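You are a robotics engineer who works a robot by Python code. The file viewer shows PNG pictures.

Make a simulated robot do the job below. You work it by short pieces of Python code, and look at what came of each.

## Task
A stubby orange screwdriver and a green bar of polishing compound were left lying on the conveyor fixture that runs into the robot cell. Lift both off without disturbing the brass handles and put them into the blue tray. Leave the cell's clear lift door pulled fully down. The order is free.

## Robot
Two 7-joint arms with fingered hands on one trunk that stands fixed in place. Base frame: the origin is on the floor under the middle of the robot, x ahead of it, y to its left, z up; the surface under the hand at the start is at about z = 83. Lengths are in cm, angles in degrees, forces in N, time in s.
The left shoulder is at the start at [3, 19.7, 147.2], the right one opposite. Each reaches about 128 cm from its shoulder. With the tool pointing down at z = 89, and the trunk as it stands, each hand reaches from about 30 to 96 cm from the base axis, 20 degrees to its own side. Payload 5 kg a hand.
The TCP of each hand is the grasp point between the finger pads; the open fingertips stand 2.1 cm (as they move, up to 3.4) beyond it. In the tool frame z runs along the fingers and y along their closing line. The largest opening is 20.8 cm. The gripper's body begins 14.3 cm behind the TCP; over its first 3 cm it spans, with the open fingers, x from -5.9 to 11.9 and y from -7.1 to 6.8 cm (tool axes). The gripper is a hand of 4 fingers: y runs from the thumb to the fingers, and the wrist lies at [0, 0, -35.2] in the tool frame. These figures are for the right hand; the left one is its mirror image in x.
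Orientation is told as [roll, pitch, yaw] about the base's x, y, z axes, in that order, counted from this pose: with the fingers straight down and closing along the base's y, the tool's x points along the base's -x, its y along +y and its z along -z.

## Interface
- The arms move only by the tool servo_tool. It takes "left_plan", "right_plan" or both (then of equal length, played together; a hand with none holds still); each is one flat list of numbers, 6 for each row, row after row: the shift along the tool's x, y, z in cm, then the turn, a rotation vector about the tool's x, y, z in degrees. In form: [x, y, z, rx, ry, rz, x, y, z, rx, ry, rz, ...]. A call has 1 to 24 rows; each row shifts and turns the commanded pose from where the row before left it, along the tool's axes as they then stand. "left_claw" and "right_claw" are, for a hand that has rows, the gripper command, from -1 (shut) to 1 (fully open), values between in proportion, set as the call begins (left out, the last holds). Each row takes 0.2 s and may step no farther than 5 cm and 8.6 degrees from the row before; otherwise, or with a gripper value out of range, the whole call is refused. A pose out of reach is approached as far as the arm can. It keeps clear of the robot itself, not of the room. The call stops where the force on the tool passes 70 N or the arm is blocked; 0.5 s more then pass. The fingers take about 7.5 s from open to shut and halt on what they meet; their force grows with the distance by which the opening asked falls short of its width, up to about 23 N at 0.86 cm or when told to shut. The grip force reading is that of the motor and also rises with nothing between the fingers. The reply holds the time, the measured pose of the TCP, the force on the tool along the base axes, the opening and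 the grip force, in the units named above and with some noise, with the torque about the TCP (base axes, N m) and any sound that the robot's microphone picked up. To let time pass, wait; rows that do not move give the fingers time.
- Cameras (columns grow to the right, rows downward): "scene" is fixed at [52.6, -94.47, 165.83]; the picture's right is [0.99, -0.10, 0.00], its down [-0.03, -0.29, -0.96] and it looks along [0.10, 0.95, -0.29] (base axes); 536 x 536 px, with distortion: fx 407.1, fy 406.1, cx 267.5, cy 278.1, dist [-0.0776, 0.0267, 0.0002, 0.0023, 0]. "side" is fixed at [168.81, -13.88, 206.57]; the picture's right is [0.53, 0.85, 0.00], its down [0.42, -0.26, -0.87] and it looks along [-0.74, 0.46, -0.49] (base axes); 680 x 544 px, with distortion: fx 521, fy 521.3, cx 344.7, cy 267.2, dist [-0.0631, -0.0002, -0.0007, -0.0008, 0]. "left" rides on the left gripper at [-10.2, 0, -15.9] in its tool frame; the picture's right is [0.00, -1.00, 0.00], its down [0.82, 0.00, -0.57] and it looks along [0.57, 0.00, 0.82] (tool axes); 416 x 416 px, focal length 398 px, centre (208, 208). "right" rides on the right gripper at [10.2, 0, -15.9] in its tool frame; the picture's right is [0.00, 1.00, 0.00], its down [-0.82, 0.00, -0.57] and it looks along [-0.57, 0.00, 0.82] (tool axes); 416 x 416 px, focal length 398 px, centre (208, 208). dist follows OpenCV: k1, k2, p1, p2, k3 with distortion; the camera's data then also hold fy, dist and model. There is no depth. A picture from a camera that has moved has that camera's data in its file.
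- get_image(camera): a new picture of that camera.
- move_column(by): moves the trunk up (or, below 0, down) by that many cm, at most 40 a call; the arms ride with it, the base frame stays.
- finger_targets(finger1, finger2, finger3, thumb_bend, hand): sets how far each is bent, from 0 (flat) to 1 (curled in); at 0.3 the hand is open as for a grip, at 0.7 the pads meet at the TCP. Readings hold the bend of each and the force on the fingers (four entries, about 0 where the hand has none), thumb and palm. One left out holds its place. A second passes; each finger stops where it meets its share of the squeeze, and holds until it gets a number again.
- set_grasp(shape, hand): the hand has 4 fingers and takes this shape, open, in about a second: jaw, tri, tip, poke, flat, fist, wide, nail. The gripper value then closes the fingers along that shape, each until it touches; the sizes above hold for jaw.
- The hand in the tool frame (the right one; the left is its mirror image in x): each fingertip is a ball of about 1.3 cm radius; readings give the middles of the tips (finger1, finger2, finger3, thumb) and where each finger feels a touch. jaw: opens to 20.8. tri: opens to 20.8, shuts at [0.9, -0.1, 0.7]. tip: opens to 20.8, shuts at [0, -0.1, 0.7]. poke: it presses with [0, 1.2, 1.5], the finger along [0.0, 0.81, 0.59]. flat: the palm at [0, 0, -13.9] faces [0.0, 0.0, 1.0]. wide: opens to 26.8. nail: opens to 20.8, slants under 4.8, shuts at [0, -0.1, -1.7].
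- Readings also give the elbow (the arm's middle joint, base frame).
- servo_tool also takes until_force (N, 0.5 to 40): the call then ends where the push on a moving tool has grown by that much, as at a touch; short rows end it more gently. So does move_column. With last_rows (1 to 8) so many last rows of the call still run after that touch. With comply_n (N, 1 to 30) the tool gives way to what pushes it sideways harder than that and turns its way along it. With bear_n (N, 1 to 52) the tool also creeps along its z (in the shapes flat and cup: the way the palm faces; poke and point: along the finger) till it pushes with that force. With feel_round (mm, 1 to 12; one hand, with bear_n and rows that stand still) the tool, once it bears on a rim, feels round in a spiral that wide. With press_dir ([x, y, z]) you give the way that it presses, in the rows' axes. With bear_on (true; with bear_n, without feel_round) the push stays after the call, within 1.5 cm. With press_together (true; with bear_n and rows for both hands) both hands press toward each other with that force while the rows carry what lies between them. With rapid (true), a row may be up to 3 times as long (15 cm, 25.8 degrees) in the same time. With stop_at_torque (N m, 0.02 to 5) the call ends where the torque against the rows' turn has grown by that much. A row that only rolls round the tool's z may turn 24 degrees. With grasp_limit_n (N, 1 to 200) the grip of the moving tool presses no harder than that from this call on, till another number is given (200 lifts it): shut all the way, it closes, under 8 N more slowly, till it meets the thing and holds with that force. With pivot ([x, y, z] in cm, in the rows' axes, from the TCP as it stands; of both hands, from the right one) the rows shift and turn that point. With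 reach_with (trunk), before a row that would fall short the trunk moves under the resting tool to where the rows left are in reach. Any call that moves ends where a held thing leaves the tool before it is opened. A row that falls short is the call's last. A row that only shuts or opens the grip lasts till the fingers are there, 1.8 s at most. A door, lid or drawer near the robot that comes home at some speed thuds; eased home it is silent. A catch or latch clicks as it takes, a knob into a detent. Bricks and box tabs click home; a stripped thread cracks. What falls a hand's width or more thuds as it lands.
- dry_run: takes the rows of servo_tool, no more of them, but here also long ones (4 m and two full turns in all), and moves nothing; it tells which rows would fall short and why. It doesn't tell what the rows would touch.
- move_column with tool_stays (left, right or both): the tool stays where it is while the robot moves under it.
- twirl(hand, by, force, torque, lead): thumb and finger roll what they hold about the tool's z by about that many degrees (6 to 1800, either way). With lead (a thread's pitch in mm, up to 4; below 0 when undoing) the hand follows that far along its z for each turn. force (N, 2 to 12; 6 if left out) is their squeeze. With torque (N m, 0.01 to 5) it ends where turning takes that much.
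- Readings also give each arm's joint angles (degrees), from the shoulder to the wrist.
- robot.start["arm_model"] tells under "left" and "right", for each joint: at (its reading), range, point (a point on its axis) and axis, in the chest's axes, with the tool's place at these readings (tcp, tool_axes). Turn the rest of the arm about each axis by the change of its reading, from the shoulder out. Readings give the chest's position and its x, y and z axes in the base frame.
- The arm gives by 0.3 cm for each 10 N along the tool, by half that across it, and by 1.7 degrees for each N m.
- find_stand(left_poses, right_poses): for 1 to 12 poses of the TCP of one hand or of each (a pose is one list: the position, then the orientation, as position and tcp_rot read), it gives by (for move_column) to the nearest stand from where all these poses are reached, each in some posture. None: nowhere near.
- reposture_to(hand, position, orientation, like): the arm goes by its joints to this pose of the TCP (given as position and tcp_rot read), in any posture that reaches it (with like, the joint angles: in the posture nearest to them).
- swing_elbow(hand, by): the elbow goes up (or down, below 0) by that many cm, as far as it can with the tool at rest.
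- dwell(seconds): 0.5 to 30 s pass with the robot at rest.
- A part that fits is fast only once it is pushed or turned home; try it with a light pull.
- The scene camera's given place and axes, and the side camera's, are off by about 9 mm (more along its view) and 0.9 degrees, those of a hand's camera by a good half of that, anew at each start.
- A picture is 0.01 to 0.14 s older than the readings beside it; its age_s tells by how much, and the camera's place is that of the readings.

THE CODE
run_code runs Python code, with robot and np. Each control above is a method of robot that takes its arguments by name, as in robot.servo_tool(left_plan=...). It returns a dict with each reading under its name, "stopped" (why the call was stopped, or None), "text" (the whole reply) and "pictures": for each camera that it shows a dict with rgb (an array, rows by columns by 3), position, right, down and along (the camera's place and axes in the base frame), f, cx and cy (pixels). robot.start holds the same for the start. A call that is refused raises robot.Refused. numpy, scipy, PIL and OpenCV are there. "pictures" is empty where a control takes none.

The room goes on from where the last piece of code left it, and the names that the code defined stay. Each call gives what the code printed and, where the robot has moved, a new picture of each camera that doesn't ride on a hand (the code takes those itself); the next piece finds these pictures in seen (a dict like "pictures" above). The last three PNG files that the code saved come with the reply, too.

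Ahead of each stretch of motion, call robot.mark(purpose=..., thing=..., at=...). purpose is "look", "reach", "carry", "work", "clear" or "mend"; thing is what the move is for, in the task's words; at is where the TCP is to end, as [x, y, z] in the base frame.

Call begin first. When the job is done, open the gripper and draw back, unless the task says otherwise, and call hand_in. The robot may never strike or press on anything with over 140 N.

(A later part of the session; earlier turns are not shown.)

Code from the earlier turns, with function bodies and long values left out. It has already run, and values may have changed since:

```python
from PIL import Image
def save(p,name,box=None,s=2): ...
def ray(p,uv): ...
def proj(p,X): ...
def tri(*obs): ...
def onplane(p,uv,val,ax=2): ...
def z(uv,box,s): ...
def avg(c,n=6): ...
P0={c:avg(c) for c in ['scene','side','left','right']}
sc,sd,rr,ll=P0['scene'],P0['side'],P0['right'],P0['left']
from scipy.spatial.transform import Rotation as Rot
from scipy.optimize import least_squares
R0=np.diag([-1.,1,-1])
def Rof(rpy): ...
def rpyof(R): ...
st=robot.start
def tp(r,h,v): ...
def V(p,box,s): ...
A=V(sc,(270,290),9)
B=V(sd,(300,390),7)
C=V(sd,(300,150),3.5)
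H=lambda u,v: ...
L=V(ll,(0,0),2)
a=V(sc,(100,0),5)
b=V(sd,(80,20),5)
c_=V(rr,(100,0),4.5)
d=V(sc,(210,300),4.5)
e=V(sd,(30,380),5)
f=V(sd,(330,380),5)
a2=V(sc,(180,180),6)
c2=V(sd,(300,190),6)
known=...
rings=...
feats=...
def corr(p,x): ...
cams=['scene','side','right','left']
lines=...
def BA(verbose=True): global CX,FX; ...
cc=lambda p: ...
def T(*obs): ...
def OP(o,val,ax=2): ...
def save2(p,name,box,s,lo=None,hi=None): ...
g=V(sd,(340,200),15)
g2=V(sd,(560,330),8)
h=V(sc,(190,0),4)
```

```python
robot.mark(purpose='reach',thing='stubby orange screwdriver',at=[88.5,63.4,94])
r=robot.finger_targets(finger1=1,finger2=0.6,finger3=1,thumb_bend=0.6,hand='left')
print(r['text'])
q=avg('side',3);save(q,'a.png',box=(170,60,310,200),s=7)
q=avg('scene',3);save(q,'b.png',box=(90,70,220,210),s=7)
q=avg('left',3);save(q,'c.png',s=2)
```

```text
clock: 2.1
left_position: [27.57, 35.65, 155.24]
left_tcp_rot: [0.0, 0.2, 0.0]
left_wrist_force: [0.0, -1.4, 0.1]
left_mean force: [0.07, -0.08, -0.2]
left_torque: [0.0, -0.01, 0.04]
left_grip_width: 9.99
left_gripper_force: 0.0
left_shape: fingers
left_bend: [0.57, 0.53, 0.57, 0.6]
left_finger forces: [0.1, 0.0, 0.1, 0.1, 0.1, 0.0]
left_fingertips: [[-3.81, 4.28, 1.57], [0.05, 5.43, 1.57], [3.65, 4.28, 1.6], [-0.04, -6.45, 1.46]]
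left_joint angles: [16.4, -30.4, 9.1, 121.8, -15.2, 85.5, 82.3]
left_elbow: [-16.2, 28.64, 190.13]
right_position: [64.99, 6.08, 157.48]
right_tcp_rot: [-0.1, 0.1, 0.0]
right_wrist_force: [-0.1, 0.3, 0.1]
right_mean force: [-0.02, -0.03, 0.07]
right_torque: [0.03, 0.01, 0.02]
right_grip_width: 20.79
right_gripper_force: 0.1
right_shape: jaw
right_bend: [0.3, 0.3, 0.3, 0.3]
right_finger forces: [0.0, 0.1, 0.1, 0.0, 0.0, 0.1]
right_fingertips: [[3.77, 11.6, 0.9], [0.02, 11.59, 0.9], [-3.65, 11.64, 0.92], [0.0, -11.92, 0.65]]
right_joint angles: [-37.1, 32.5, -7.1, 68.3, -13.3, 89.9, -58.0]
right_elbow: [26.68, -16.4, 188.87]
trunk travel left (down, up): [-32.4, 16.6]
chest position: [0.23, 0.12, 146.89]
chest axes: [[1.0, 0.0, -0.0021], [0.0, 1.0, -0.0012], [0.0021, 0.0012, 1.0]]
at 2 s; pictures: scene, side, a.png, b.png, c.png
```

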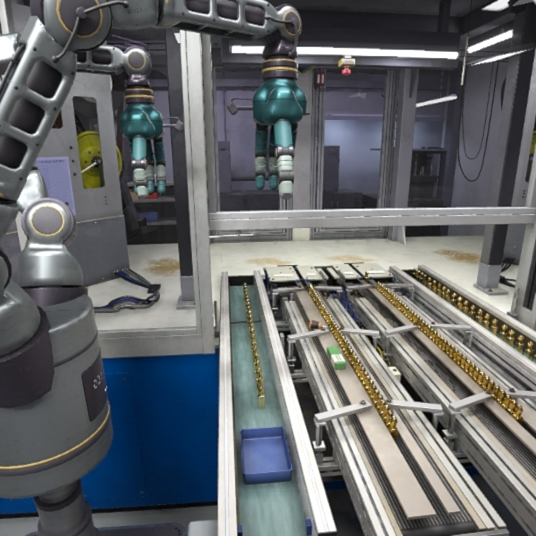

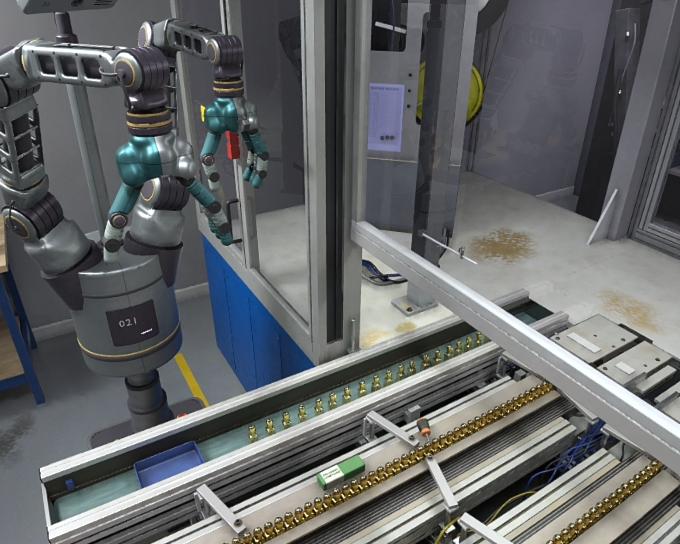

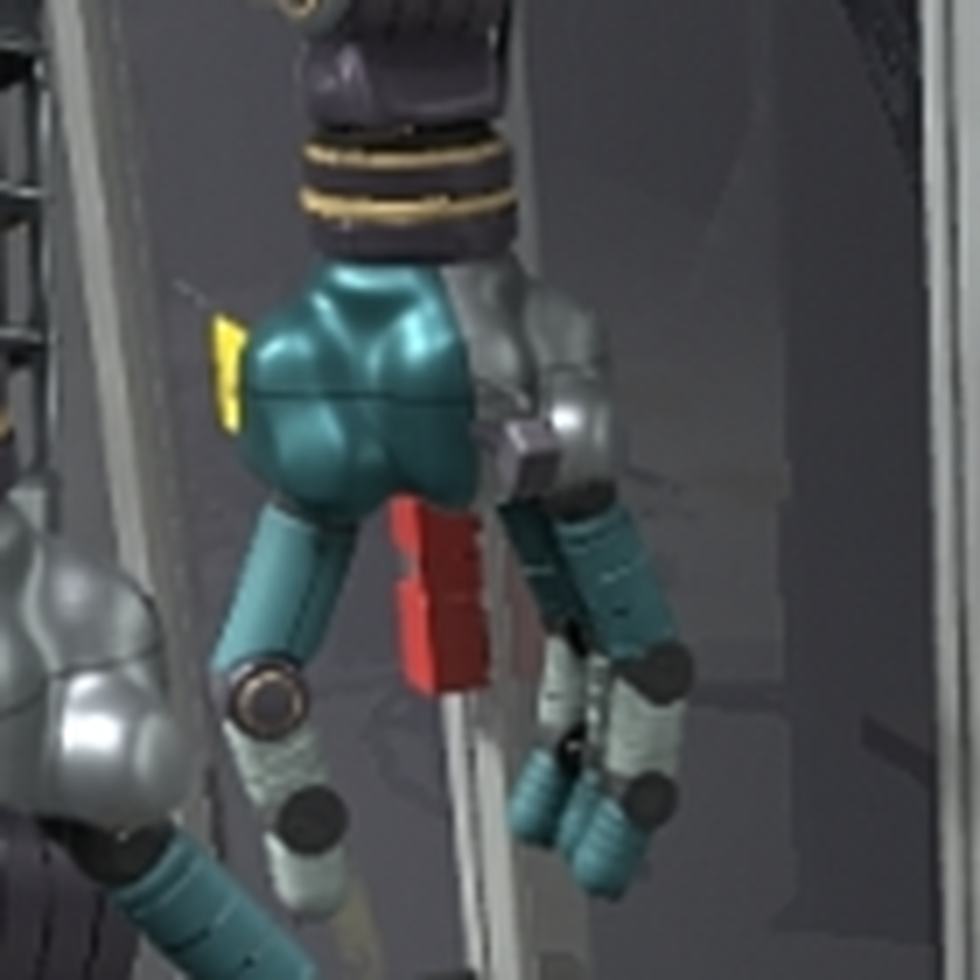

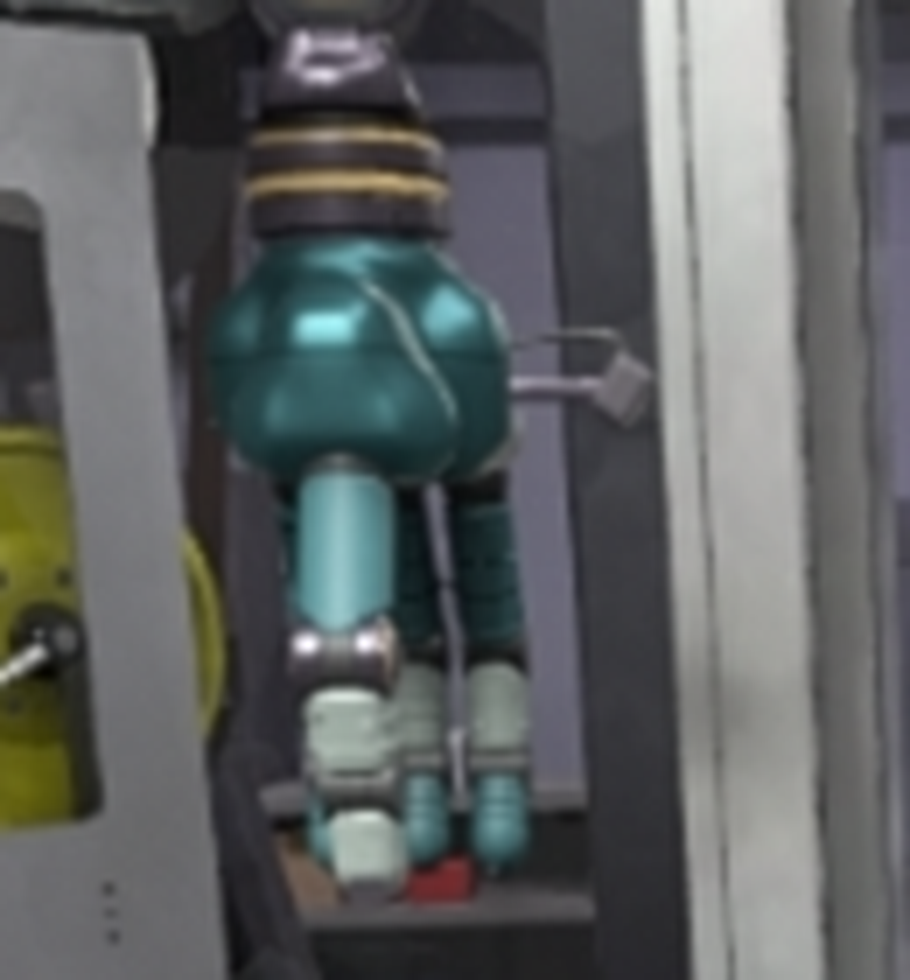

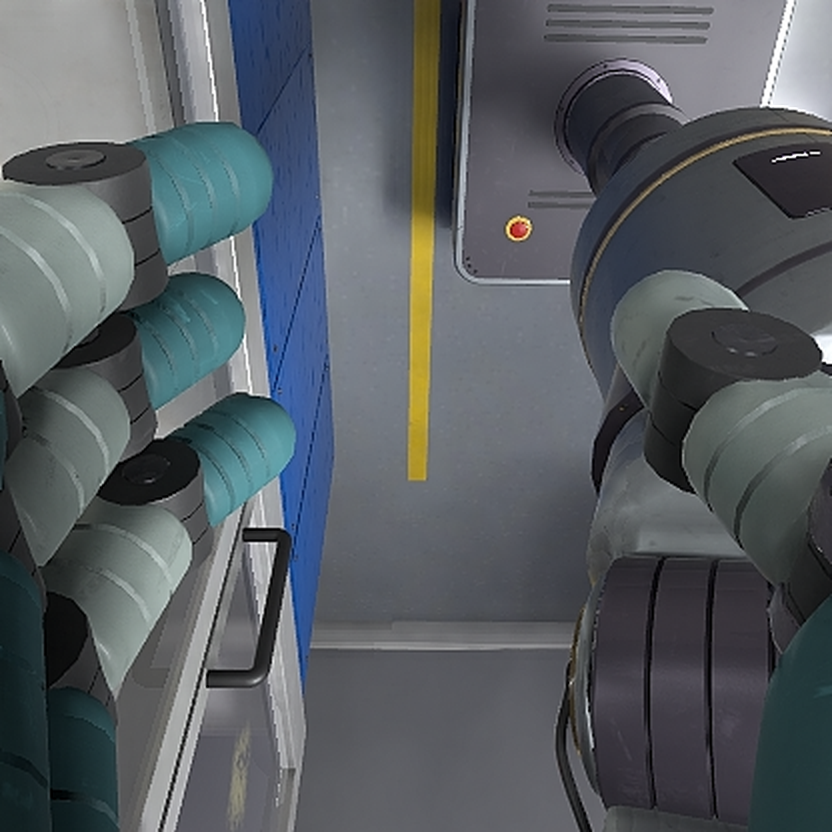

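```python
AM=robot.start['arm_model']
last=r
def fk(q,h='left',rd=None):
    rd=rd or last; m=AM[h]; R=np.eye(3);t=np.zeros(3);pts=[];axs=[]
    for i in range(7):
        p=np.array(m['point'][i]);ax=np.array(m['axis'][i]);ax=ax/np.linalg.norm(ax)
        pts.append(R@p+t);axs.append(R@ax)
        Ri=Rot.from_rotvec(ax*np.radians(q[i]-m['at'][i])).as_matrix()
        t=t+R@(p-Ri@p);R=R@Ri
    Cx=np.array(rd['chest axes']).T;c0=np.array(rd['chest position'])
    return c0+Cx@(R@np.array(m['tcp'])+t),Cx@R@np.array(m['tool_axes']).T,np.array(pts)@Cx.T+c0,np.array(axs)@Cx.T
def swivel(pts):
    s,e_,w=pts[1],pts[3],pts[5];u=(w-s)/np.linalg.norm(w-s);l=np.cross([0,0,1],u);l/=np.linalg.norm(l);up=np.cross(u,l)
    return np.degrees(np.arctan2((e_-s)@l,(e_-s)@up))
def ik(p,R,q0,sw=None,h='left'):
    rg=np.array(AM[h]['range'])
    def res(q):
        P_,R_,pts,_=fk(q,h)
        o=list(P_-p)+list(np.degrees(Rot.from_matrix(R_@R.T).as_rotvec()))
        return np.r_[o,[(swivel(pts)-sw)*.05] if sw is not None else (q-q0)*0.003]
    s=least_squares(res,np.clip(q0,rg[:,0]+.1,rg[:,1]-.1),bounds=(rg[:,0],rg[:,1]));return s.x,np.linalg.norm(s.fun[:6])
boxes={'wall':([-100,52.2,0],[45.4,69,230]),'door':([45,64.6,135.4],[185,68,260])}
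def bd(p,bx): return np.linalg.norm(np.maximum(0,np.maximum(np.array(bx[0])-p,p-np.array(bx[1]))),axis=-1)
def clear(q,h='left'):
    P_,R_,pts,axs=fk(q,h);ts=np.linspace(0,1,15)[:,None]
    segs={'up':(pts[1],pts[3]),'fore':(pts[3],pts[5]),'fore2':(pts[4],pts[5]),'hand':(pts[5],P_-R_[:,2]*5)}
    return {n:{k:round(float(bd(a_+(b_-a_)*ts,bx).min()),1) for k,(a_,b_) in segs.items()} for n,bx in boxes.items()}
q0=np.array(last['left_joint angles']);print(fk(q0)[0],fk(q0)[2][3],swivel(fk(q0)[2]))
for be in (10,14,18):
  for al in (0,5):
    Rg=Rof([be,-al,-22])
    for sw in (-20,0,25):
        q,er=ik(np.array([88.2,62.5,94.2]),Rg,np.array([20,60,0,40,0,70,60.]),sw)
        print(be,al,sw,q.round(),round(er,2),fk(q)[2][3].round(1),fk(q)[2][5].round(1),clear(q))
```

```text
[ 27.17079907  35.34273005 155.46739093] [-16.61316062  28.42620312 190.06265067] 28.341276240309394
10 0 -20 [ 28.  88.  15.  11. -42.  67.  50.] 0.31 [ 45.9  38.9 137.6] [ 85.6  56.7 128.9] {'wall': {'up': 13.3, 'fore': 12.4, 'fore2': 14.5, 'hand': 40.2}, 'door': {'up': 25.7, 'fore': 10.2, 'fore2': 10.2, 'hand': 10.2}}
10 0 0 [ 28.  88.  15.  11. -42.  67.  50.] 0.31 [ 45.9  38.9 137.6] [ 85.6  56.7 128.9] {'wall': {'up': 13.3, 'fore': 12.4, 'fore2': 14.4, 'hand': 40.2}, 'door': {'up': 25.7, 'fore': 10.2, 'fore2': 10.2, 'hand': 10.2}}
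10 0 25 [ 28.  88.  19.  11. -46.  67.  50.] 0.31 [ 45.9  38.9 137.6] [ 85.6  56.7 128.9] {'wall': {'up': 13.3, 'fore': 12.4, 'fore2': 14.3, 'hand': 40.2}, 'door': {'up': 25.7, 'fore': 10.2, 'fore2': 10.2, 'hand': 10.2}}
10 5 -20 [ 18.  80. -39.  32.  20.  52.  38.] 0.0 [ 47.4  37.6 145.5] [ 83.1  58.  128.8] {'wall': {'up': 14.7, 'fore': 13.7, 'fore2': 17.2, 'hand': 37.7}, 'door': {'up': 27.0, 'fore': 9.4, 'fore2': 9.4, 'hand': 9.4}}
10 5 0 [ 23.  78. -18.  32.  -4.  51.  45.] 0.0 [ 46.2  40.3 146. ] [ 83.1  58.  128.8] {'wall': {'up': 11.9, 'fore': 11.2, 'fore2': 15.0, 'hand': 37.7}, 'door': {'up': 24.3, 'fore': 9.4, 'fore2': 9.3, 'hand': 9.4}}
10 5 25 [ 30.  77.   7.  32. -33.  53.  54.] 0.0 [ 44.5  43.6 145.2] [ 83.1  58.  128.8] {'wall': {'up': 8.6, 'fore': 7.8, 'fore2': 12.4, 'hand': 37.7}, 'door': {'up': 21.0, 'fore': 9.4, 'fore2': 9.1, 'hand': 9.4}}
14 0 -20 [ 17.  82. -39.  29.  11.  53.  45.] 0.0 [ 48.   36.  144.2] [ 85.   54.6 128.4] {'wall': {'up': 16.4, 'fore': 15.6, 'fore2': 19.2, 'hand': 39.6}, 'door': {'up': 28.6, 'fore': 12.2, 'fore2': 12.2, 'hand': 12.2}}
14 0 0 [ 21.  80. -19.  29. -12.  53.  51.] 0.0 [ 47.   38.4 144.7] [ 85.   54.6 128.4] {'wall': {'up': 13.9, 'fore': 13.3, 'fore2': 17.0, 'hand': 39.6}, 'door': {'up': 26.2, 'fore': 12.2, 'fore2': 12.2, 'hand': 12.2}}
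14 0 25 [ 27.  79.   7.  29. -41.  56.  59.] 0.0 [ 45.7  41.3 144. ] [ 85.   54.6 128.4] {'wall': {'up': 10.9, 'fore': 10.4, 'fore2': 14.5, 'hand': 39.6}, 'door': {'up': 23.3, 'fore': 12.2, 'fore2': 12.2, 'hand': 12.2}}
14 5 -20 [ 15.  78. -39.  41.  17.  44.  39.] 0.0 [ 48.2  35.7 148.4] [ 82.2  55.7 128.2] {'wall': {'up': 16.8, 'fore': 15.7, 'fore2': 18.6, 'hand': 36.8}, 'door': {'up': 28.9, 'fore': 11.4, 'fore2': 11.4, 'hand': 11.4}}
14 5 0 [ 21.  75. -19.  41.  -9.  43.  50.] 0.0 [ 46.6  39.5 149.1] [ 82.2  55.7 128.2] {'wall': {'up': 12.8, 'fore': 12.1, 'fore2': 15.6, 'hand': 36.8}, 'door': {'up': 25.1, 'fore': 11.4, 'fore2': 11.3, 'hand': 11.4}}
14 5 25 [ 29.  74.   7.  41. -40.  47.  62.] 0.0 [ 44.2  44.  148. ] [ 82.2  55.7 128.2] {'wall': {'up': 8.2, 'fore': 7.5, 'fore2': 12.3, 'hand': 36.8}, 'door': {'up': 20.6, 'fore': 11.3, 'fore2': 10.9, 'hand': 11.4}}
18 0 -20 [ 13.  80. -39.  39.   7.  46.  48.] 0.0 [ 48.7  34.  147.1] [ 84.1  52.4 127.7] {'wall': {'up': 18.5, 'fore': 17.7, 'fore2': 20.7, 'hand': 38.7}, 'door': {'up': 30.6, 'fore': 14.4, 'fore2': 14.4, 'hand': 14.4}}
18 0 0 [ 19.  77. -19.  39. -18.  46.  57.] 0.0 [ 47.4  37.6 147.8] [ 84.1  52.4 127.7] {'wall': {'up': 14.7, 'fore': 14.3, 'fore2': 17.8, 'hand': 38.7}, 'door': {'up': 27.0, 'fore': 14.4, 'fore2': 14.4, 'hand': 14.4}}
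18 0 25 [ 27.  76.   7.  39. -48.  51.  67.] 0.0 [ 45.5  41.9 146.8] [ 84.1  52.4 127.7] {'wall': {'up': 10.3, 'fore': 10.0, 'fore2': 14.4, 'hand': 38.7}, 'door': {'up': 22.7, 'fore': 14.4, 'fore2': 14.1, 'hand': 14.4}}
18 5 -20 [ 12.  77. -40.  47.  14.  37.  43.] 0.0 [ 48.6  33.9 150.2] [ 81.4  53.5 127.6] {'wall': {'up': 18.5, 'fore': 17.4, 'fore2': 19.8, 'hand': 36.0}, 'door': {'up': 30.7, 'fore': 13.6, 'fore2': 13.6, 'hand': 13.6}}
18 5 0 [ 19.  73. -19.  47. -15.  37.  56.] 0.0 [ 46.8  38.6 151.1] [ 81.4  53.5 127.6] {'wall': {'up': 13.7, 'fore': 13.1, 'fore2': 16.3, 'hand': 36.0}, 'door': {'up': 26.0, 'fore': 13.6, 'fore2': 13.4, 'hand': 13.6}}
18 5 25 [ 29.  72.   7.  47. -49.  43.  70.] 0.0 [ 44.1  44.1 149.7] [ 81.4  53.5 127.6] {'wall': {'up': 8.1, 'fore': 7.6, 'fore2': 12.3, 'hand': 36.0}, 'door': {'up': 20.5, 'fore': 13.3, 'fore2': 12.8, 'hand': 13.6}}
at 2 s; pictures: none, as the robot has not moved
```

```python
Rg=Rof([14,-3,-22]); ph=np.array([84,56.5,108.])
for sw in (-10,-20):
    qh,er=ik(ph,Rg,np.array([15,70,-39,45,15,50,40.]),sw);print(qh.round(1),er)
    for t in np.linspace(0,1,9):
        q=q0+(qh-q0)*t;P_,R_,pts,_=fk(q);print(P_.round(),rpyof(R_).round(),pts[3].round(),pts[5].round(),clear(q)['wall'],min(clear(q)['door'].values()))
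```

```text
[  4.2  59.  -33.9  65.8   2.3  40.6  47.1] 5.87820179541166e-14
[ 27.  35. 155.] [-0.  0. -0.] [-17.  28. 190.] [ 27.  35. 191.] {'up': 23.8, 'fore': 16.8, 'fore2': 16.8, 'hand': 16.8} 34.2
[ 36.  37. 154.] [-5. -2. -2.] [ -8.  33. 192.] [ 35.  41. 189.] {'up': 19.7, 'fore': 11.5, 'fore2': 11.5, 'hand': 11.5} 25.8
[ 45.  40. 151.] [-8. -4. -3.] [  1.  36. 192.] [ 43.  45. 185.] {'up': 16.6, 'fore': 6.9, 'fore2': 6.9, 'hand': 6.9} 19.4
[ 54.  43. 146.] [-9. -5. -3.] [ 10.  38. 191.] [ 51.  49. 180.] {'up': 14.5, 'fore': 4.9, 'fore2': 4.6, 'hand': 6.6} 15.7
[ 62.  46. 139.] [-8. -6. -4.] [ 18.  39. 188.] [ 58.  51. 174.] {'up': 13.5, 'fore': 4.7, 'fore2': 4.4, 'hand': 12.9} 13.2
[ 68.  50. 132.] [-4. -6. -6.] [ 27.  39. 184.] [ 65.  53. 166.] {'up': 13.7, 'fore': 6.4, 'fore2': 5.9, 'hand': 19.4} 11.9
[ 74.  53. 124.] [  1.  -6. -10.] [ 34.  37. 179.] [ 70.  53. 159.] {'up': 14.9, 'fore': 9.3, 'fore2': 9.0, 'hand': 25.0} 11.8
[ 79.  55. 116.] [  7.  -5. -15.] [ 41.  35. 173.] [ 75.  52. 150.] {'up': 17.1, 'fore': 13.3, 'fore2': 13.6, 'hand': 29.8} 11.4
[ 84.  56. 108.] [ 14.  -3. -22.] [ 45.  32. 165.] [ 79.  49. 142.] {'up': 20.0, 'fore': 17.9, 'fore2': 19.1, 'hand': 33.9} 13.6
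[ -0.4  62.3 -44.7  65.8  17.   41.6  38.7] 6.670374143912977e-14
[ 27.  35. 155.] [-0.  0. -0.] [-17.  28. 190.] [ 27.  35. 191.] {'up': 23.8, 'fore': 16.8, 'fore2': 16.8, 'hand': 16.8} 34.2
[ 36.  37. 154.] [-8. -2. -2.] [ -8.  33. 192.] [ 35.  41. 188.] {'up': 19.4, 'fore': 10.8, 'fore2': 10.8, 'hand': 10.8} 25.1
[ 45.  39. 150.] [-12.  -4.  -3.] [  1.  36. 192.] [ 44.  46. 184.] {'up': 16.2, 'fore': 5.7, 'fore2': 5.7, 'hand': 5.7} 18.2
[ 54.  42. 144.] [-14.  -5.  -3.] [ 10.  38. 191.] [ 51.  50. 178.] {'up': 14.3, 'fore': 3.6, 'fore2': 3.4, 'hand': 6.2} 14.3
[ 61.  45. 138.] [-13.  -6.  -3.] [ 20.  38. 188.] [ 58.  53. 172.] {'up': 13.8, 'fore': 3.9, 'fore2': 3.7, 'hand': 12.9} 11.7
[ 68.  48. 130.] [-9. -6. -4.] [ 28.  38. 184.] [ 65.  54. 164.] {'up': 14.5, 'fore': 6.3, 'fore2': 5.9, 'hand': 19.2} 10.5
[ 74.  52. 122.] [-3. -6. -8.] [ 36.  36. 178.] [ 70.  54. 157.] {'up': 16.5, 'fore': 10.1, 'fore2': 10.1, 'hand': 24.7} 10.6
[ 79.  55. 115.] [  5.  -5. -14.] [ 42.  33. 172.] [ 75.  52. 150.] {'up': 19.5, 'fore': 15.0, 'fore2': 15.7, 'hand': 29.5} 11.2
[ 84.  57. 108.] [ 14.  -3. -22.] [ 47.  29. 164.] [ 79.  49. 142.] {'up': 23.4, 'fore': 20.5, 'fore2': 21.8, 'hand': 33.9} 13.6
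at 2 s; pictures: none, as the robot has not moved
```

```python
from scipy.spatial.transform import Slerp
from scipy.interpolate import PchipInterpolator, CubicSpline
cmd={'left':(np.array([27.7,35.7,155.2]),Rof([0,.2,0])),'right':(np.array([65.,6.1,157.45]),Rof([-.1,.1,0]))}
def path(h,wps,n=None,step=3.5,astep=6):
    ps=np.array([cmd[h][0]]+[np.array(w[0],float) for w in wps]);Rs=Rot.from_matrix([cmd[h][1]]+[w[1] for w in wps])
    dd=np.maximum(np.linalg.norm(np.diff(ps,axis=0),axis=1)/step,np.degrees((Rs[:-1].inv()*Rs[1:]).magnitude())/astep)+1e-6
    s=np.r_[0,np.cumsum(dd)];n=n or max(1,int(np.ceil(s[-1])))
    t=np.minimum(np.linspace(0,s[-1],n+1)[1:],s[-1])
    return list(zip(PchipInterpolator(s,ps)(t),Slerp(s,Rs)(t).as_matrix()))
def rows(h,poses):
    p,R=cmd[h];o=[]
    for p2,R2 in poses:
        o+=list(R.T@(p2-p))+list(np.degrees(Rot.from_matrix(R.T@R2).as_rotvec()));p,R=p2,R2
    return [float(x) for x in o]
def sim(poses,h='left',every=2):
    q=np.array(last[h+'_joint angles'],float)
    for i,(p,R) in enumerate(poses):
        q,er=ik(p,R,q,None,h);pts=fk(q,h)[2]
        if i%every==0 or i==len(poses)-1: cl=clear(q,h);print(p.round(),q.round(),'err',round(er,1),'el',pts[3].round(),'wr',pts[5].round(),'sw',round(swivel(pts)),'wall',min(cl['wall'].values()),'door',min(cl['door'].values()))
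def show(r,h='left'):
    print('stopped',r['stopped'],'clock',r['clock'])
    print({k[len(h)+1:]:v for k,v in r.items() if k.startswith(h+'_')})
    ex={k:v for k,v in r.items() if not k.startswith(('left_','right_')) and k not in('text','pictures','stopped','clock','chest axes')};print(ex)
    q=np.array(r[h+'_joint angles']);cl=clear(q,h);print('swivel',round(swivel(fk(q,h,r)[2])),cl,'cmd',cmd[h][0].round(2),rpyof(cmd[h][1]).round(1))
def go(left=None,right=None,**kw):
    global last
    if left: kw['left_plan']=rows('left',left)
    if right: kw['right_plan']=rows('right',right)
    r=robot.servo_tool(**kw);last=r
    for h,ps in(('left',left),('right',right)):
        if ps: cmd[h]=ps[-1] if not r['stopped'] else (np.array(r[h+'_position']),Rof(r[h+'_tcp_rot']))
    return r
pl=path('left',[([56,34,141],Rof([9,-2,-14]))],n=14);pr=path('right',[([48,-24,156],Rof([0,0,-20])),([33,-42,155],Rof([0,0,-35]))],n=14)
sim(pl);sim(pr,'right',4)
print(robot.dry_run(left_plan=rows('left',pl),right_plan=rows('right',pr))['text'])
```

```text
[ 30.  36. 154.] [ 16. -27.  10. 122. -16.  83.  83.] err 0.0 el [-14.  29. 191.] wr [ 30.  35. 189.] sw 27 wall 16.7 door 32.8
[ 34.  35. 152.] [ 16. -22.  11. 121. -18.  78.  84.] err 0.0 el [-11.  31. 192.] wr [ 33.  34. 187.] sw 25 wall 17.0 door 31.5
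[ 38.  35. 150.] [ 16. -17.  13. 121. -20.  74.  86.] err 0.0 el [ -7.  32. 192.] wr [ 37.  33. 185.] sw 24 wall 17.4 door 30.7
[ 42.  35. 148.] [ 16. -12.  14. 120. -23.  71.  88.] err 0.0 el [ -3.  33. 193.] wr [ 41.  32. 183.] sw 23 wall 17.7 door 30.3
[ 46.  35. 146.] [ 16.  -7.  15. 118. -26.  68.  90.] err 0.0 el [  2.  35. 193.] wr [ 44.  31. 181.] sw 24 wall 17.6 door 30.5
[ 50.  34. 144.] [ 15.  -1.  16. 116. -29.  66.  92.] err 0.0 el [  6.  36. 192.] wr [ 48.  30. 179.] sw 24 wall 16.5 door 30.8
[ 54.  34. 142.] [ 15.   4.  17. 113. -33.  64.  93.] err 0.0 el [ 10.  37. 191.] wr [ 52.  29. 177.] sw 25 wall 15.7 door 31.1
[ 56.  34. 141.] [ 14.   7.  17. 112. -34.  63.  94.] err 0.0 el [ 13.  37. 191.] wr [ 53.  29. 176.] sw 25 wall 15.4 door 31.3
[ 63.   2. 157.] [-36.  28.  -8.  74. -14.  88. -57.] err 0.0 el [ 25. -19. 190.] wr [ 63.   2. 192.] sw -17 wall 53.0 door 62.3
[ 55. -12. 157.] [-33.  11. -12.  93. -16.  84. -54.] err 0.0 el [ 15. -29. 193.] wr [ 55. -12. 192.] sw -22 wall 65.4 door 77.0
[ 46. -26. 156.] [-29.  -5. -16. 106. -21.  84. -52.] err 0.0 el [  3. -37. 192.] wr [ 46. -26. 191.] sw -30 wall 72.0 door 90.8
[ 36. -39. 155.] [-23. -20. -20. 114. -27.  88. -52.] err 0.0 el [ -8. -42. 188.] wr [ 36. -39. 190.] sw -43 wall 72.0 door 94.3
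[ 33. -42. 155.] [-22. -24. -21. 114. -29.  89. -52.] err 0.0 el [-11. -42. 187.] wr [ 33. -42. 190.] sw -47 wall 72.0 door 94.3
every row is in reach
left fingertips at the last pose, as now bent (base frame): [[60.7, 37.4, 140.4], [57.3, 39.3, 140.4], [53.5, 39.2, 140.1], [54.5, 27.9, 138.8]]
right fingertips at the last pose, as now bent (base frame): [[36.5, -30.4, 154.0], [39.5, -32.5, 154.0], [42.5, -34.7, 154.0], [26.0, -51.8, 154.3]]
at 2 s; pictures: scene, side
```

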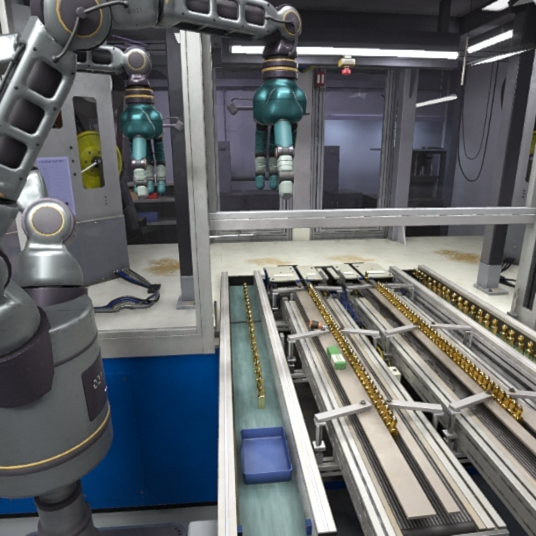

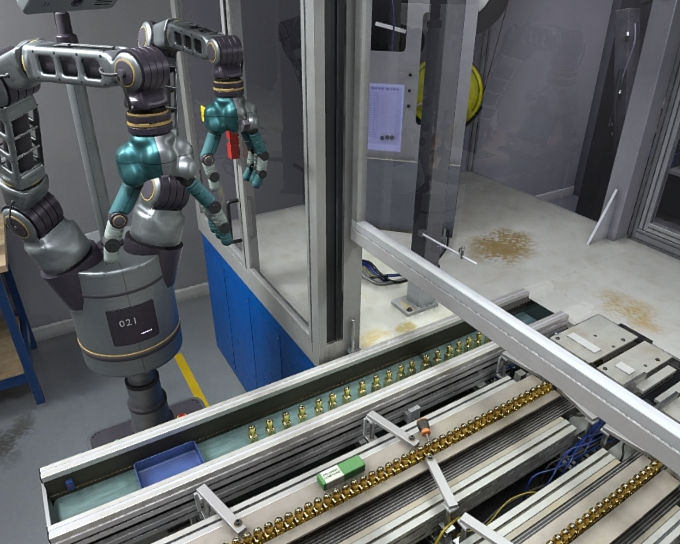

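```python
pl=path('left',[([56,34,141],Rof([9,-2,-14]))],n=14);pr=path('right',[([38,-36,157.4],Rof([0,0,0]))],n=14)
robot.mark(purpose='reach',thing='stubby orange screwdriver',at=[88.5,63.4,94])
r=go(left=pl,right=pr);show(r);show(r,'right')
def snap(c,n=3):
    p=avg(c,n);p['cam']=c;return p
L1=snap('left');R1=snap('right');save({'rgb':np.hstack([L1['rgb'],R1['rgb']])},'a.png',s=2)
q=snap('side');save(q,'b.png',box=(180,80,360,300),s=5)
```

```text
stopped None clock 6.1
{'position': [55.91, 33.82, 141.17], 'tcp_rot': [8.9, -2.0, -14.2], 'wrist_force': [-0.2, 0.4, 0.3], 'torque': [-0.01, 0.01, 0.04], 'grip_width': 4.54, 'gripper_force': 0.1, 'shape': 'fingers', 'bend': [0.91, 0.6, 0.91, 0.6], 'finger forces': [0.1, 0.0, 0.1, 0.0, 0.0, 0.1], 'fingertips': [[-3.68, -3.59, -4.27], [-0.01, 3.86, 0.84], [3.65, -3.62, -4.19], [0.03, -4.13, 0.59]], 'joint angles': [14.9, 5.7, 17.5, 112.2, -34.0, 63.3, 93.6], 'elbow': [12.07, 36.92, 191.17]}
{"left joints allow a turn about the tool's z of": [270.0, -80.0], "right joints allow a turn about the tool's z of": [270.0, -120.0], 'trunk travel left (down, up)': [-32.4, 16.6], 'chest position': [0.34, -0.02, 146.95]}
swivel 25 {'wall': {'up': 15.7, 'fore': 15.7, 'fore2': 17.3, 'hand': 21.6}, 'door': {'up': 43.4, 'fore': 33.8, 'fore2': 33.1, 'hand': 31.6}} cmd [ 56.  34. 141.] [  9.  -2. -14.]
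stopped None clock 6.1
{'position': [37.96, -36.19, 157.2], 'tcp_rot': [0.4, -0.1, 0.2], 'wrist_force': [0.9, 0.4, 0.5], 'torque': [-0.02, 0.0, -0.01], 'grip_width': 20.79, 'gripper_force': 0.1, 'shape': 'jaw', 'bend': [0.3, 0.3, 0.3, 0.3], 'finger forces': [0.0, 0.0, 0.0, 0.1, 0.1, 0.0], 'fingertips': [[3.77, 11.6, 0.9], [0.02, 11.59, 0.9], [-3.65, 11.64, 0.92], [0.0, -11.92, 0.65]], 'joint angles': [-25.4, -18.2, -18.3, 110.8, -25.2, 89.4, -81.1], 'elbow': [-6.28, -41.43, 188.94]}
{"left joints allow a turn about the tool's z of": [270.0, -80.0], "right joints allow a turn about the tool's z of": [270.0, -120.0], 'trunk travel left (down, up)': [-32.4, 16.6], 'chest position': [0.34, -0.02, 146.95]}
swivel -42 {'wall': {'up': 72.1, 'fore': 88.7, 'fore2': 88.7, 'hand': 88.5}, 'door': {'up': 94.4, 'fore': 101.4, 'fore2': 101.4, 'hand': 101.2}} cmd [ 38.  -36.  157.4] [0. 0. 0.]
at 6 s; pictures: scene, side, a.png, b.png
```

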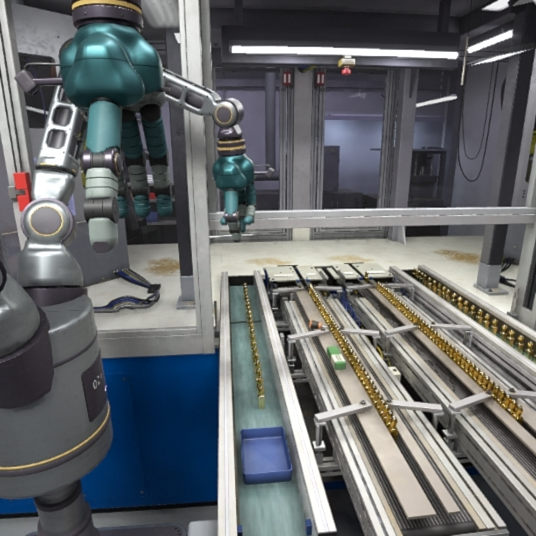

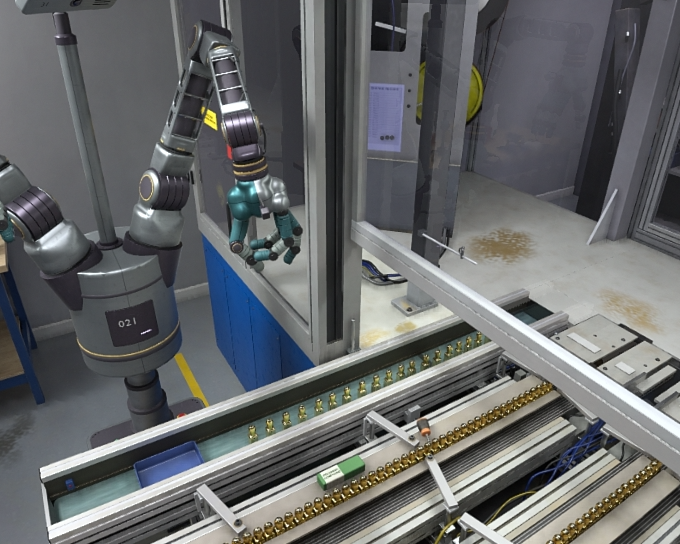

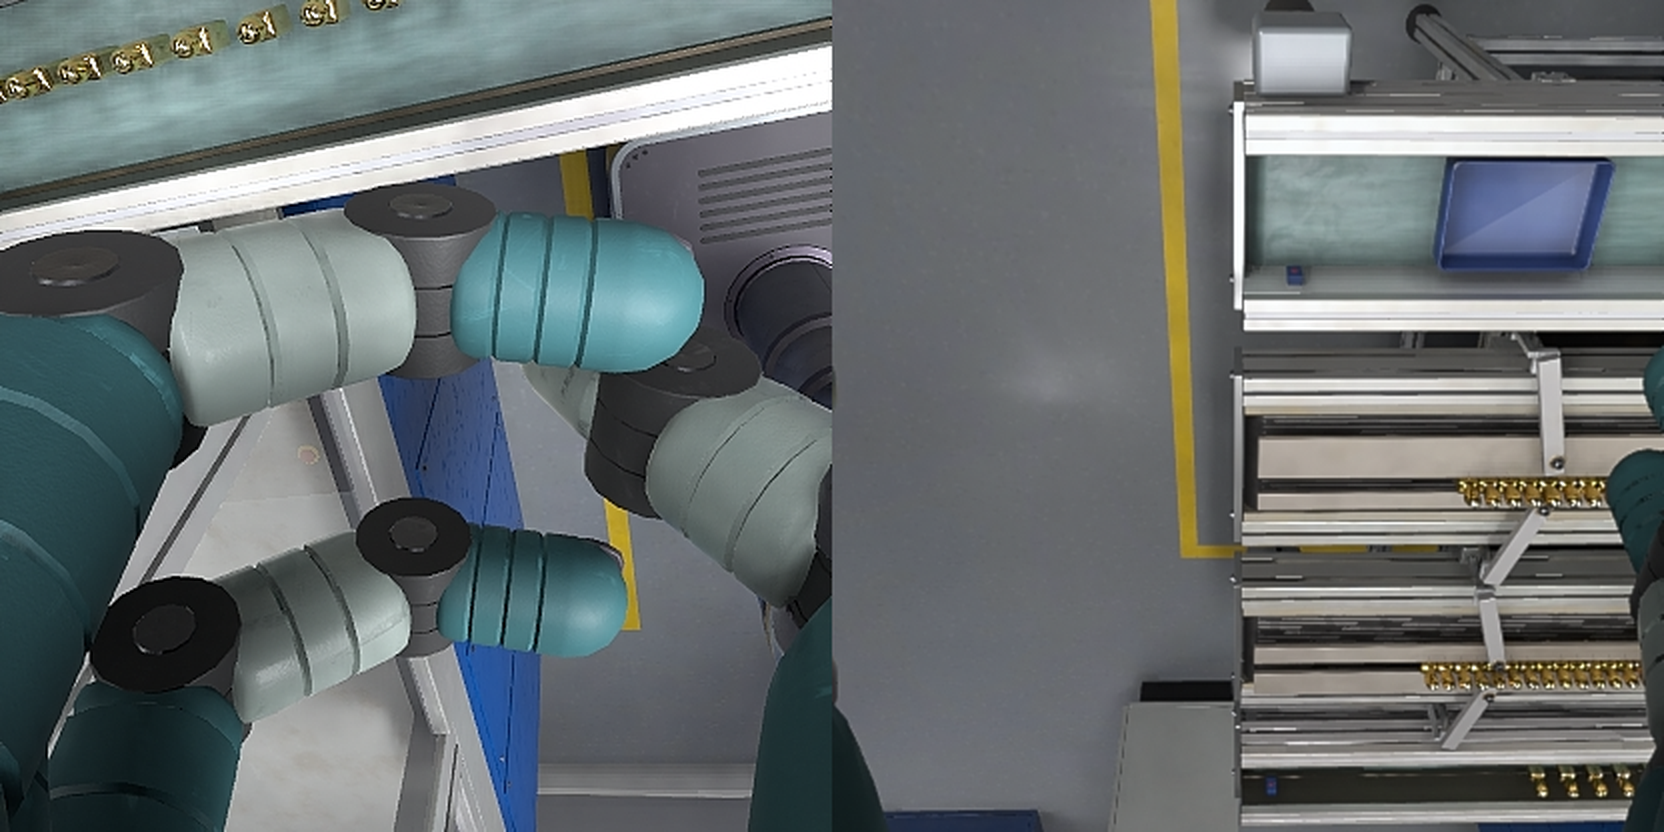

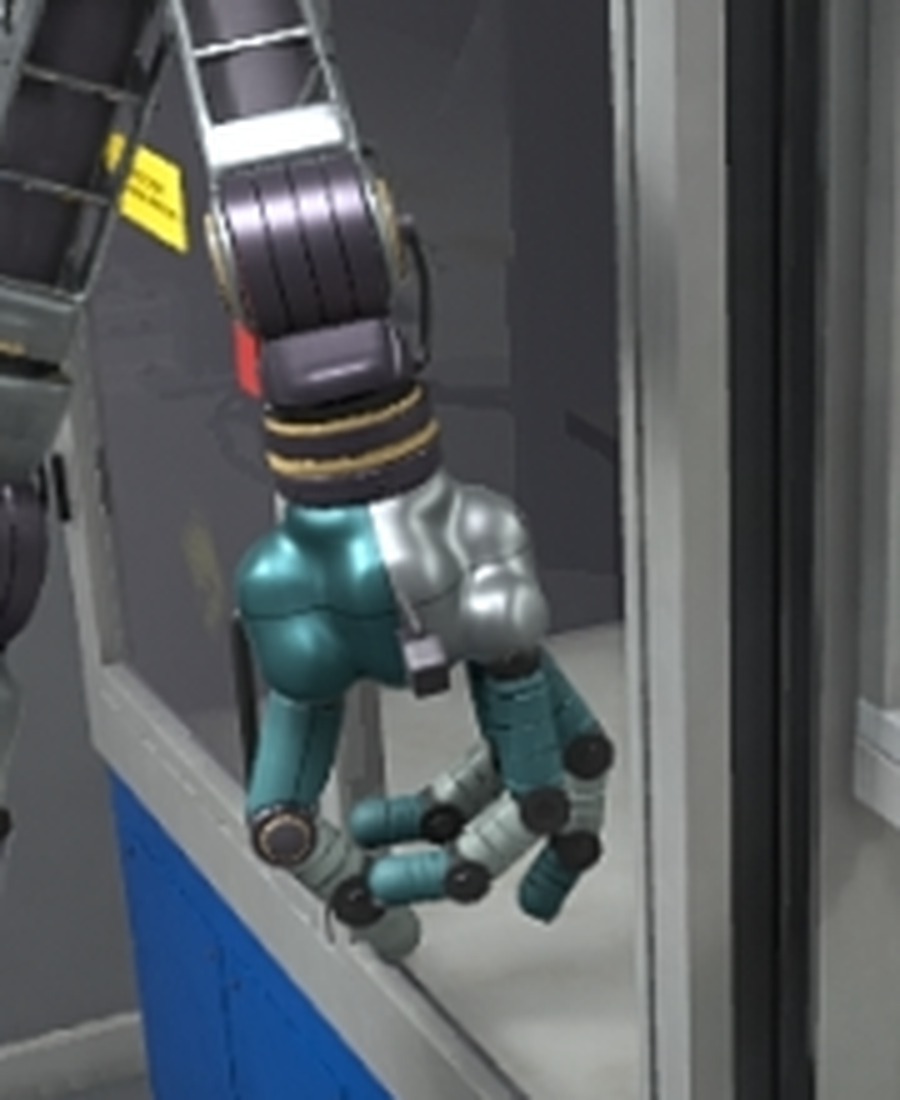

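```python
q0=np.array(last['left_joint angles']);ph=np.array([84.5,58.5,105.])
sim(path('left',[(ph,Rg),([88.2,63,94.4],Rg)]))
for sw in (0,-10):
    qh,er=ik(ph,Rg,np.array([15,70,-39,45,15,50,40.]),sw);print(qh.round(1),er)
    for t in np.linspace(0,1,9):
        q=q0+(qh-q0)*t;P_,R_,pts,_=fk(q);print(P_.round(),rpyof(R_).round(),pts[3].round(),pts[5].round(),clear(q)['wall'],min(clear(q)['door'].values()))
```

```text
[ 58.  36. 139.] [ 16.  10.  16. 110. -36.  61.  93.] err 0.0 el [ 15.  37. 190.] wr [ 56.  31. 174.] sw 25 wall 14.8 door 29.5
[ 63.  39. 135.] [ 18.  16.  14. 105. -39.  58.  90.] err 0.0 el [ 20.  39. 188.] wr [ 60.  34. 170.] sw 26 wall 13.4 door 26.0
[ 67.  43. 131.] [ 20.  23.  13.  99. -41.  56.  88.] err 0.0 el [ 24.  40. 185.] wr [ 64.  37. 165.] sw 26 wall 11.8 door 22.6
[ 71.  46. 126.] [ 21.  29.  12.  94. -43.  53.  85.] err 0.0 el [ 29.  41. 181.] wr [ 68.  40. 161.] sw 26 wall 9.9 door 19.8
[ 75.  49. 122.] [ 23.  36.  11.  87. -45.  51.  83.] err 0.0 el [ 32.  43. 177.] wr [ 71.  43. 156.] sw 26 wall 8.1 door 17.7
[ 78.  52. 117.] [ 24.  43.  10.  80. -46.  50.  80.] err 0.0 el [ 36.  44. 173.] wr [ 74.  46. 151.] sw 26 wall 7.5 door 15.7
[ 81.  55. 111.] [ 26.  49.  10.  73. -47.  49.  77.] err 0.0 el [ 38.  44. 168.] wr [ 77.  48. 146.] sw 26 wall 7.0 door 14.0
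[ 84.  58. 106.] [ 28.  57.  10.  64. -47.  48.  73.] err 0.0 el [ 41.  45. 162.] wr [ 79.  51. 140.] sw 27 wall 6.4 door 12.6
[ 86.  61. 101.] [ 29.  65.  11.  52. -47.  49.  68.] err 0.0 el [ 43.  45. 155.] wr [ 81.  53. 135.] sw 28 wall 6.6 door 11.2
[88. 63. 94.] [ 30.  76.  12.  36. -46.  52.  61.] err 0.0 el [ 44.  44. 146.] wr [ 83.  56. 129.] sw 30 wall 7.8 door 10.9
[ 12.7  59.8 -21.4  61.9 -12.1  40.9  54.2] 3.591510830664438e-13
[ 56.  34. 142.] [  9.  -2. -14.] [ 12.  37. 191.] [ 53.  29. 176.] {'up': 15.7, 'fore': 15.7, 'fore2': 17.3, 'hand': 21.6} 31.6
[ 61.  35. 138.] [  5.  -3. -14.] [ 17.  38. 189.] [ 58.  33. 173.] {'up': 14.5, 'fore': 14.5, 'fore2': 15.1, 'hand': 22.7} 29.3
[ 65.  38. 134.] [  3.  -3. -13.] [ 22.  38. 187.] [ 63.  37. 169.] {'up': 13.7, 'fore': 13.7, 'fore2': 13.2, 'hand': 23.5} 26.3
[ 70.  41. 129.] [  2.  -4. -13.] [ 27.  39. 184.] [ 67.  40. 164.] {'up': 13.2, 'fore': 12.7, 'fore2': 11.7, 'hand': 24.8} 24.0
[ 73.  44. 124.] [  2.  -4. -13.] [ 32.  39. 180.] [ 71.  43. 159.] {'up': 13.0, 'fore': 11.5, 'fore2': 10.5, 'hand': 26.7} 20.7
[ 77.  48. 119.] [  4.  -4. -14.] [ 36.  39. 176.] [ 73.  46. 154.] {'up': 13.2, 'fore': 11.2, 'fore2': 10.5, 'hand': 28.7} 17.5
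[ 80.  52. 114.] [  6.  -4. -16.] [ 39.  39. 172.] [ 76.  49. 149.] {'up': 13.6, 'fore': 11.6, 'fore2': 11.8, 'hand': 30.7} 14.8
[ 82.  55. 109.] [ 10.  -4. -18.] [ 42.  38. 168.] [ 78.  50. 144.] {'up': 14.3, 'fore': 12.6, 'fore2': 13.7, 'hand': 32.6} 13.0
[ 85.  58. 105.] [ 14.  -3. -22.] [ 45.  37. 163.] [ 80.  51. 139.] {'up': 15.3, 'fore': 14.0, 'fore2': 15.9, 'hand': 34.3} 12.3
[  7.6  62.  -32.5  61.9   2.6  40.4  46. ] 1.474166355657112e-12
[ 56.  34. 142.] [  9.  -2. -14.] [ 12.  37. 191.] [ 53.  29. 176.] {'up': 15.7, 'fore': 15.7, 'fore2': 17.3, 'hand': 21.6} 31.6
[ 60.  35. 137.] [  4.  -2. -13.] [ 17.  38. 189.] [ 58.  33. 173.] {'up': 14.5, 'fore': 14.5, 'fore2': 15.0, 'hand': 22.7} 29.1
[ 65.  37. 133.] [  0.  -2. -12.] [ 23.  38. 187.] [ 63.  37. 168.] {'up': 13.9, 'fore': 13.9, 'fore2': 13.1, 'hand': 23.1} 26.0
[ 69.  40. 128.] [ -1.  -3. -12.] [ 28.  39. 184.] [ 67.  41. 163.] {'up': 13.7, 'fore': 12.6, 'fore2': 11.6, 'hand': 24.3} 23.5
[ 72.  43. 123.] [ -1.  -3. -11.] [ 33.  38. 180.] [ 70.  44. 158.] {'up': 13.9, 'fore': 11.7, 'fore2': 10.8, 'hand': 26.2} 20.1
[ 76.  47. 118.] [  1.  -4. -12.] [ 37.  38. 176.] [ 73.  47. 153.] {'up': 14.5, 'fore': 11.9, 'fore2': 11.4, 'hand': 28.2} 17.3
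[ 79.  51. 113.] [  4.  -4. -14.] [ 40.  37. 172.] [ 76.  49. 148.] {'up': 15.5, 'fore': 12.9, 'fore2': 13.3, 'hand': 30.3} 14.5
[ 81.  55. 109.] [  9.  -4. -17.] [ 44.  35. 167.] [ 78.  51. 143.] {'up': 16.9, 'fore': 14.7, 'fore2': 15.7, 'hand': 32.3} 12.7
[ 85.  58. 105.] [ 14.  -3. -22.] [ 46.  34. 162.] [ 80.  51. 139.] {'up': 18.5, 'fore': 16.8, 'fore2': 18.4, 'hand': 34.3} 12.3
at 6 s; pictures: none, as the robot has not moved
```

```python
qh,er=ik(ph,Rg,np.array([15,70,-39,45,15,50,40.]),-8)
r=robot.reposture_to(hand='left',position=[float(x) for x in ph],orientation=[14,-3,-22],like=[float(x) for x in qh]);last=r
cmd['left']=(ph.copy(),Rg);show(r)
L2=snap('left');save(L2,'a.png',s=3)
SD2=snap('side');save(SD2,'b.png',box=(300,300,480,500),s=6)
SC2=snap('scene');save(SC2,'c.png',box=(260,230,380,380),s=8);r2=r
```

```text
stopped None clock 11.4
{'position': [84.52, 58.49, 105.02], 'tcp_rot': [14.0, -2.8, -21.8], 'wrist_force': [-0.3, -0.1, 0.0], 'torque': [-0.03, -0.02, -0.04], 'grip_width': 5.71, 'gripper_force': 0.1, 'shape': 'fingers', 'bend': [1.0, 0.6, 1.0, 0.61], 'finger forces': [0.0, 0.1, 0.2, 0.1, 0.1, 0.1], 'fingertips': [[-3.7, -3.52, -6.94], [-0.01, 3.86, 0.84], [3.75, -3.56, -7.05], [-0.01, -2.63, -0.86]], 'joint angles': [8.0, 60.7, -30.5, 63.3, -0.7, 39.9, 48.0], 'elbow': [45.6, 34.27, 163.25]}
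{'trunk travel left (down, up)': [-32.4, 16.6], 'chest position': [0.35, 0.03, 146.98]}
swivel -8 {'wall': {'up': 18.1, 'fore': 16.3, 'fore2': 17.9, 'hand': 33.9}, 'door': {'up': 30.5, 'fore': 13.6, 'fore2': 13.6, 'hand': 12.5}} cmd [ 84.5  58.5 105. ] [ 14.  -3. -22.]
at 11 s; pictures: scene, side, a.png, b.png, c.png
```

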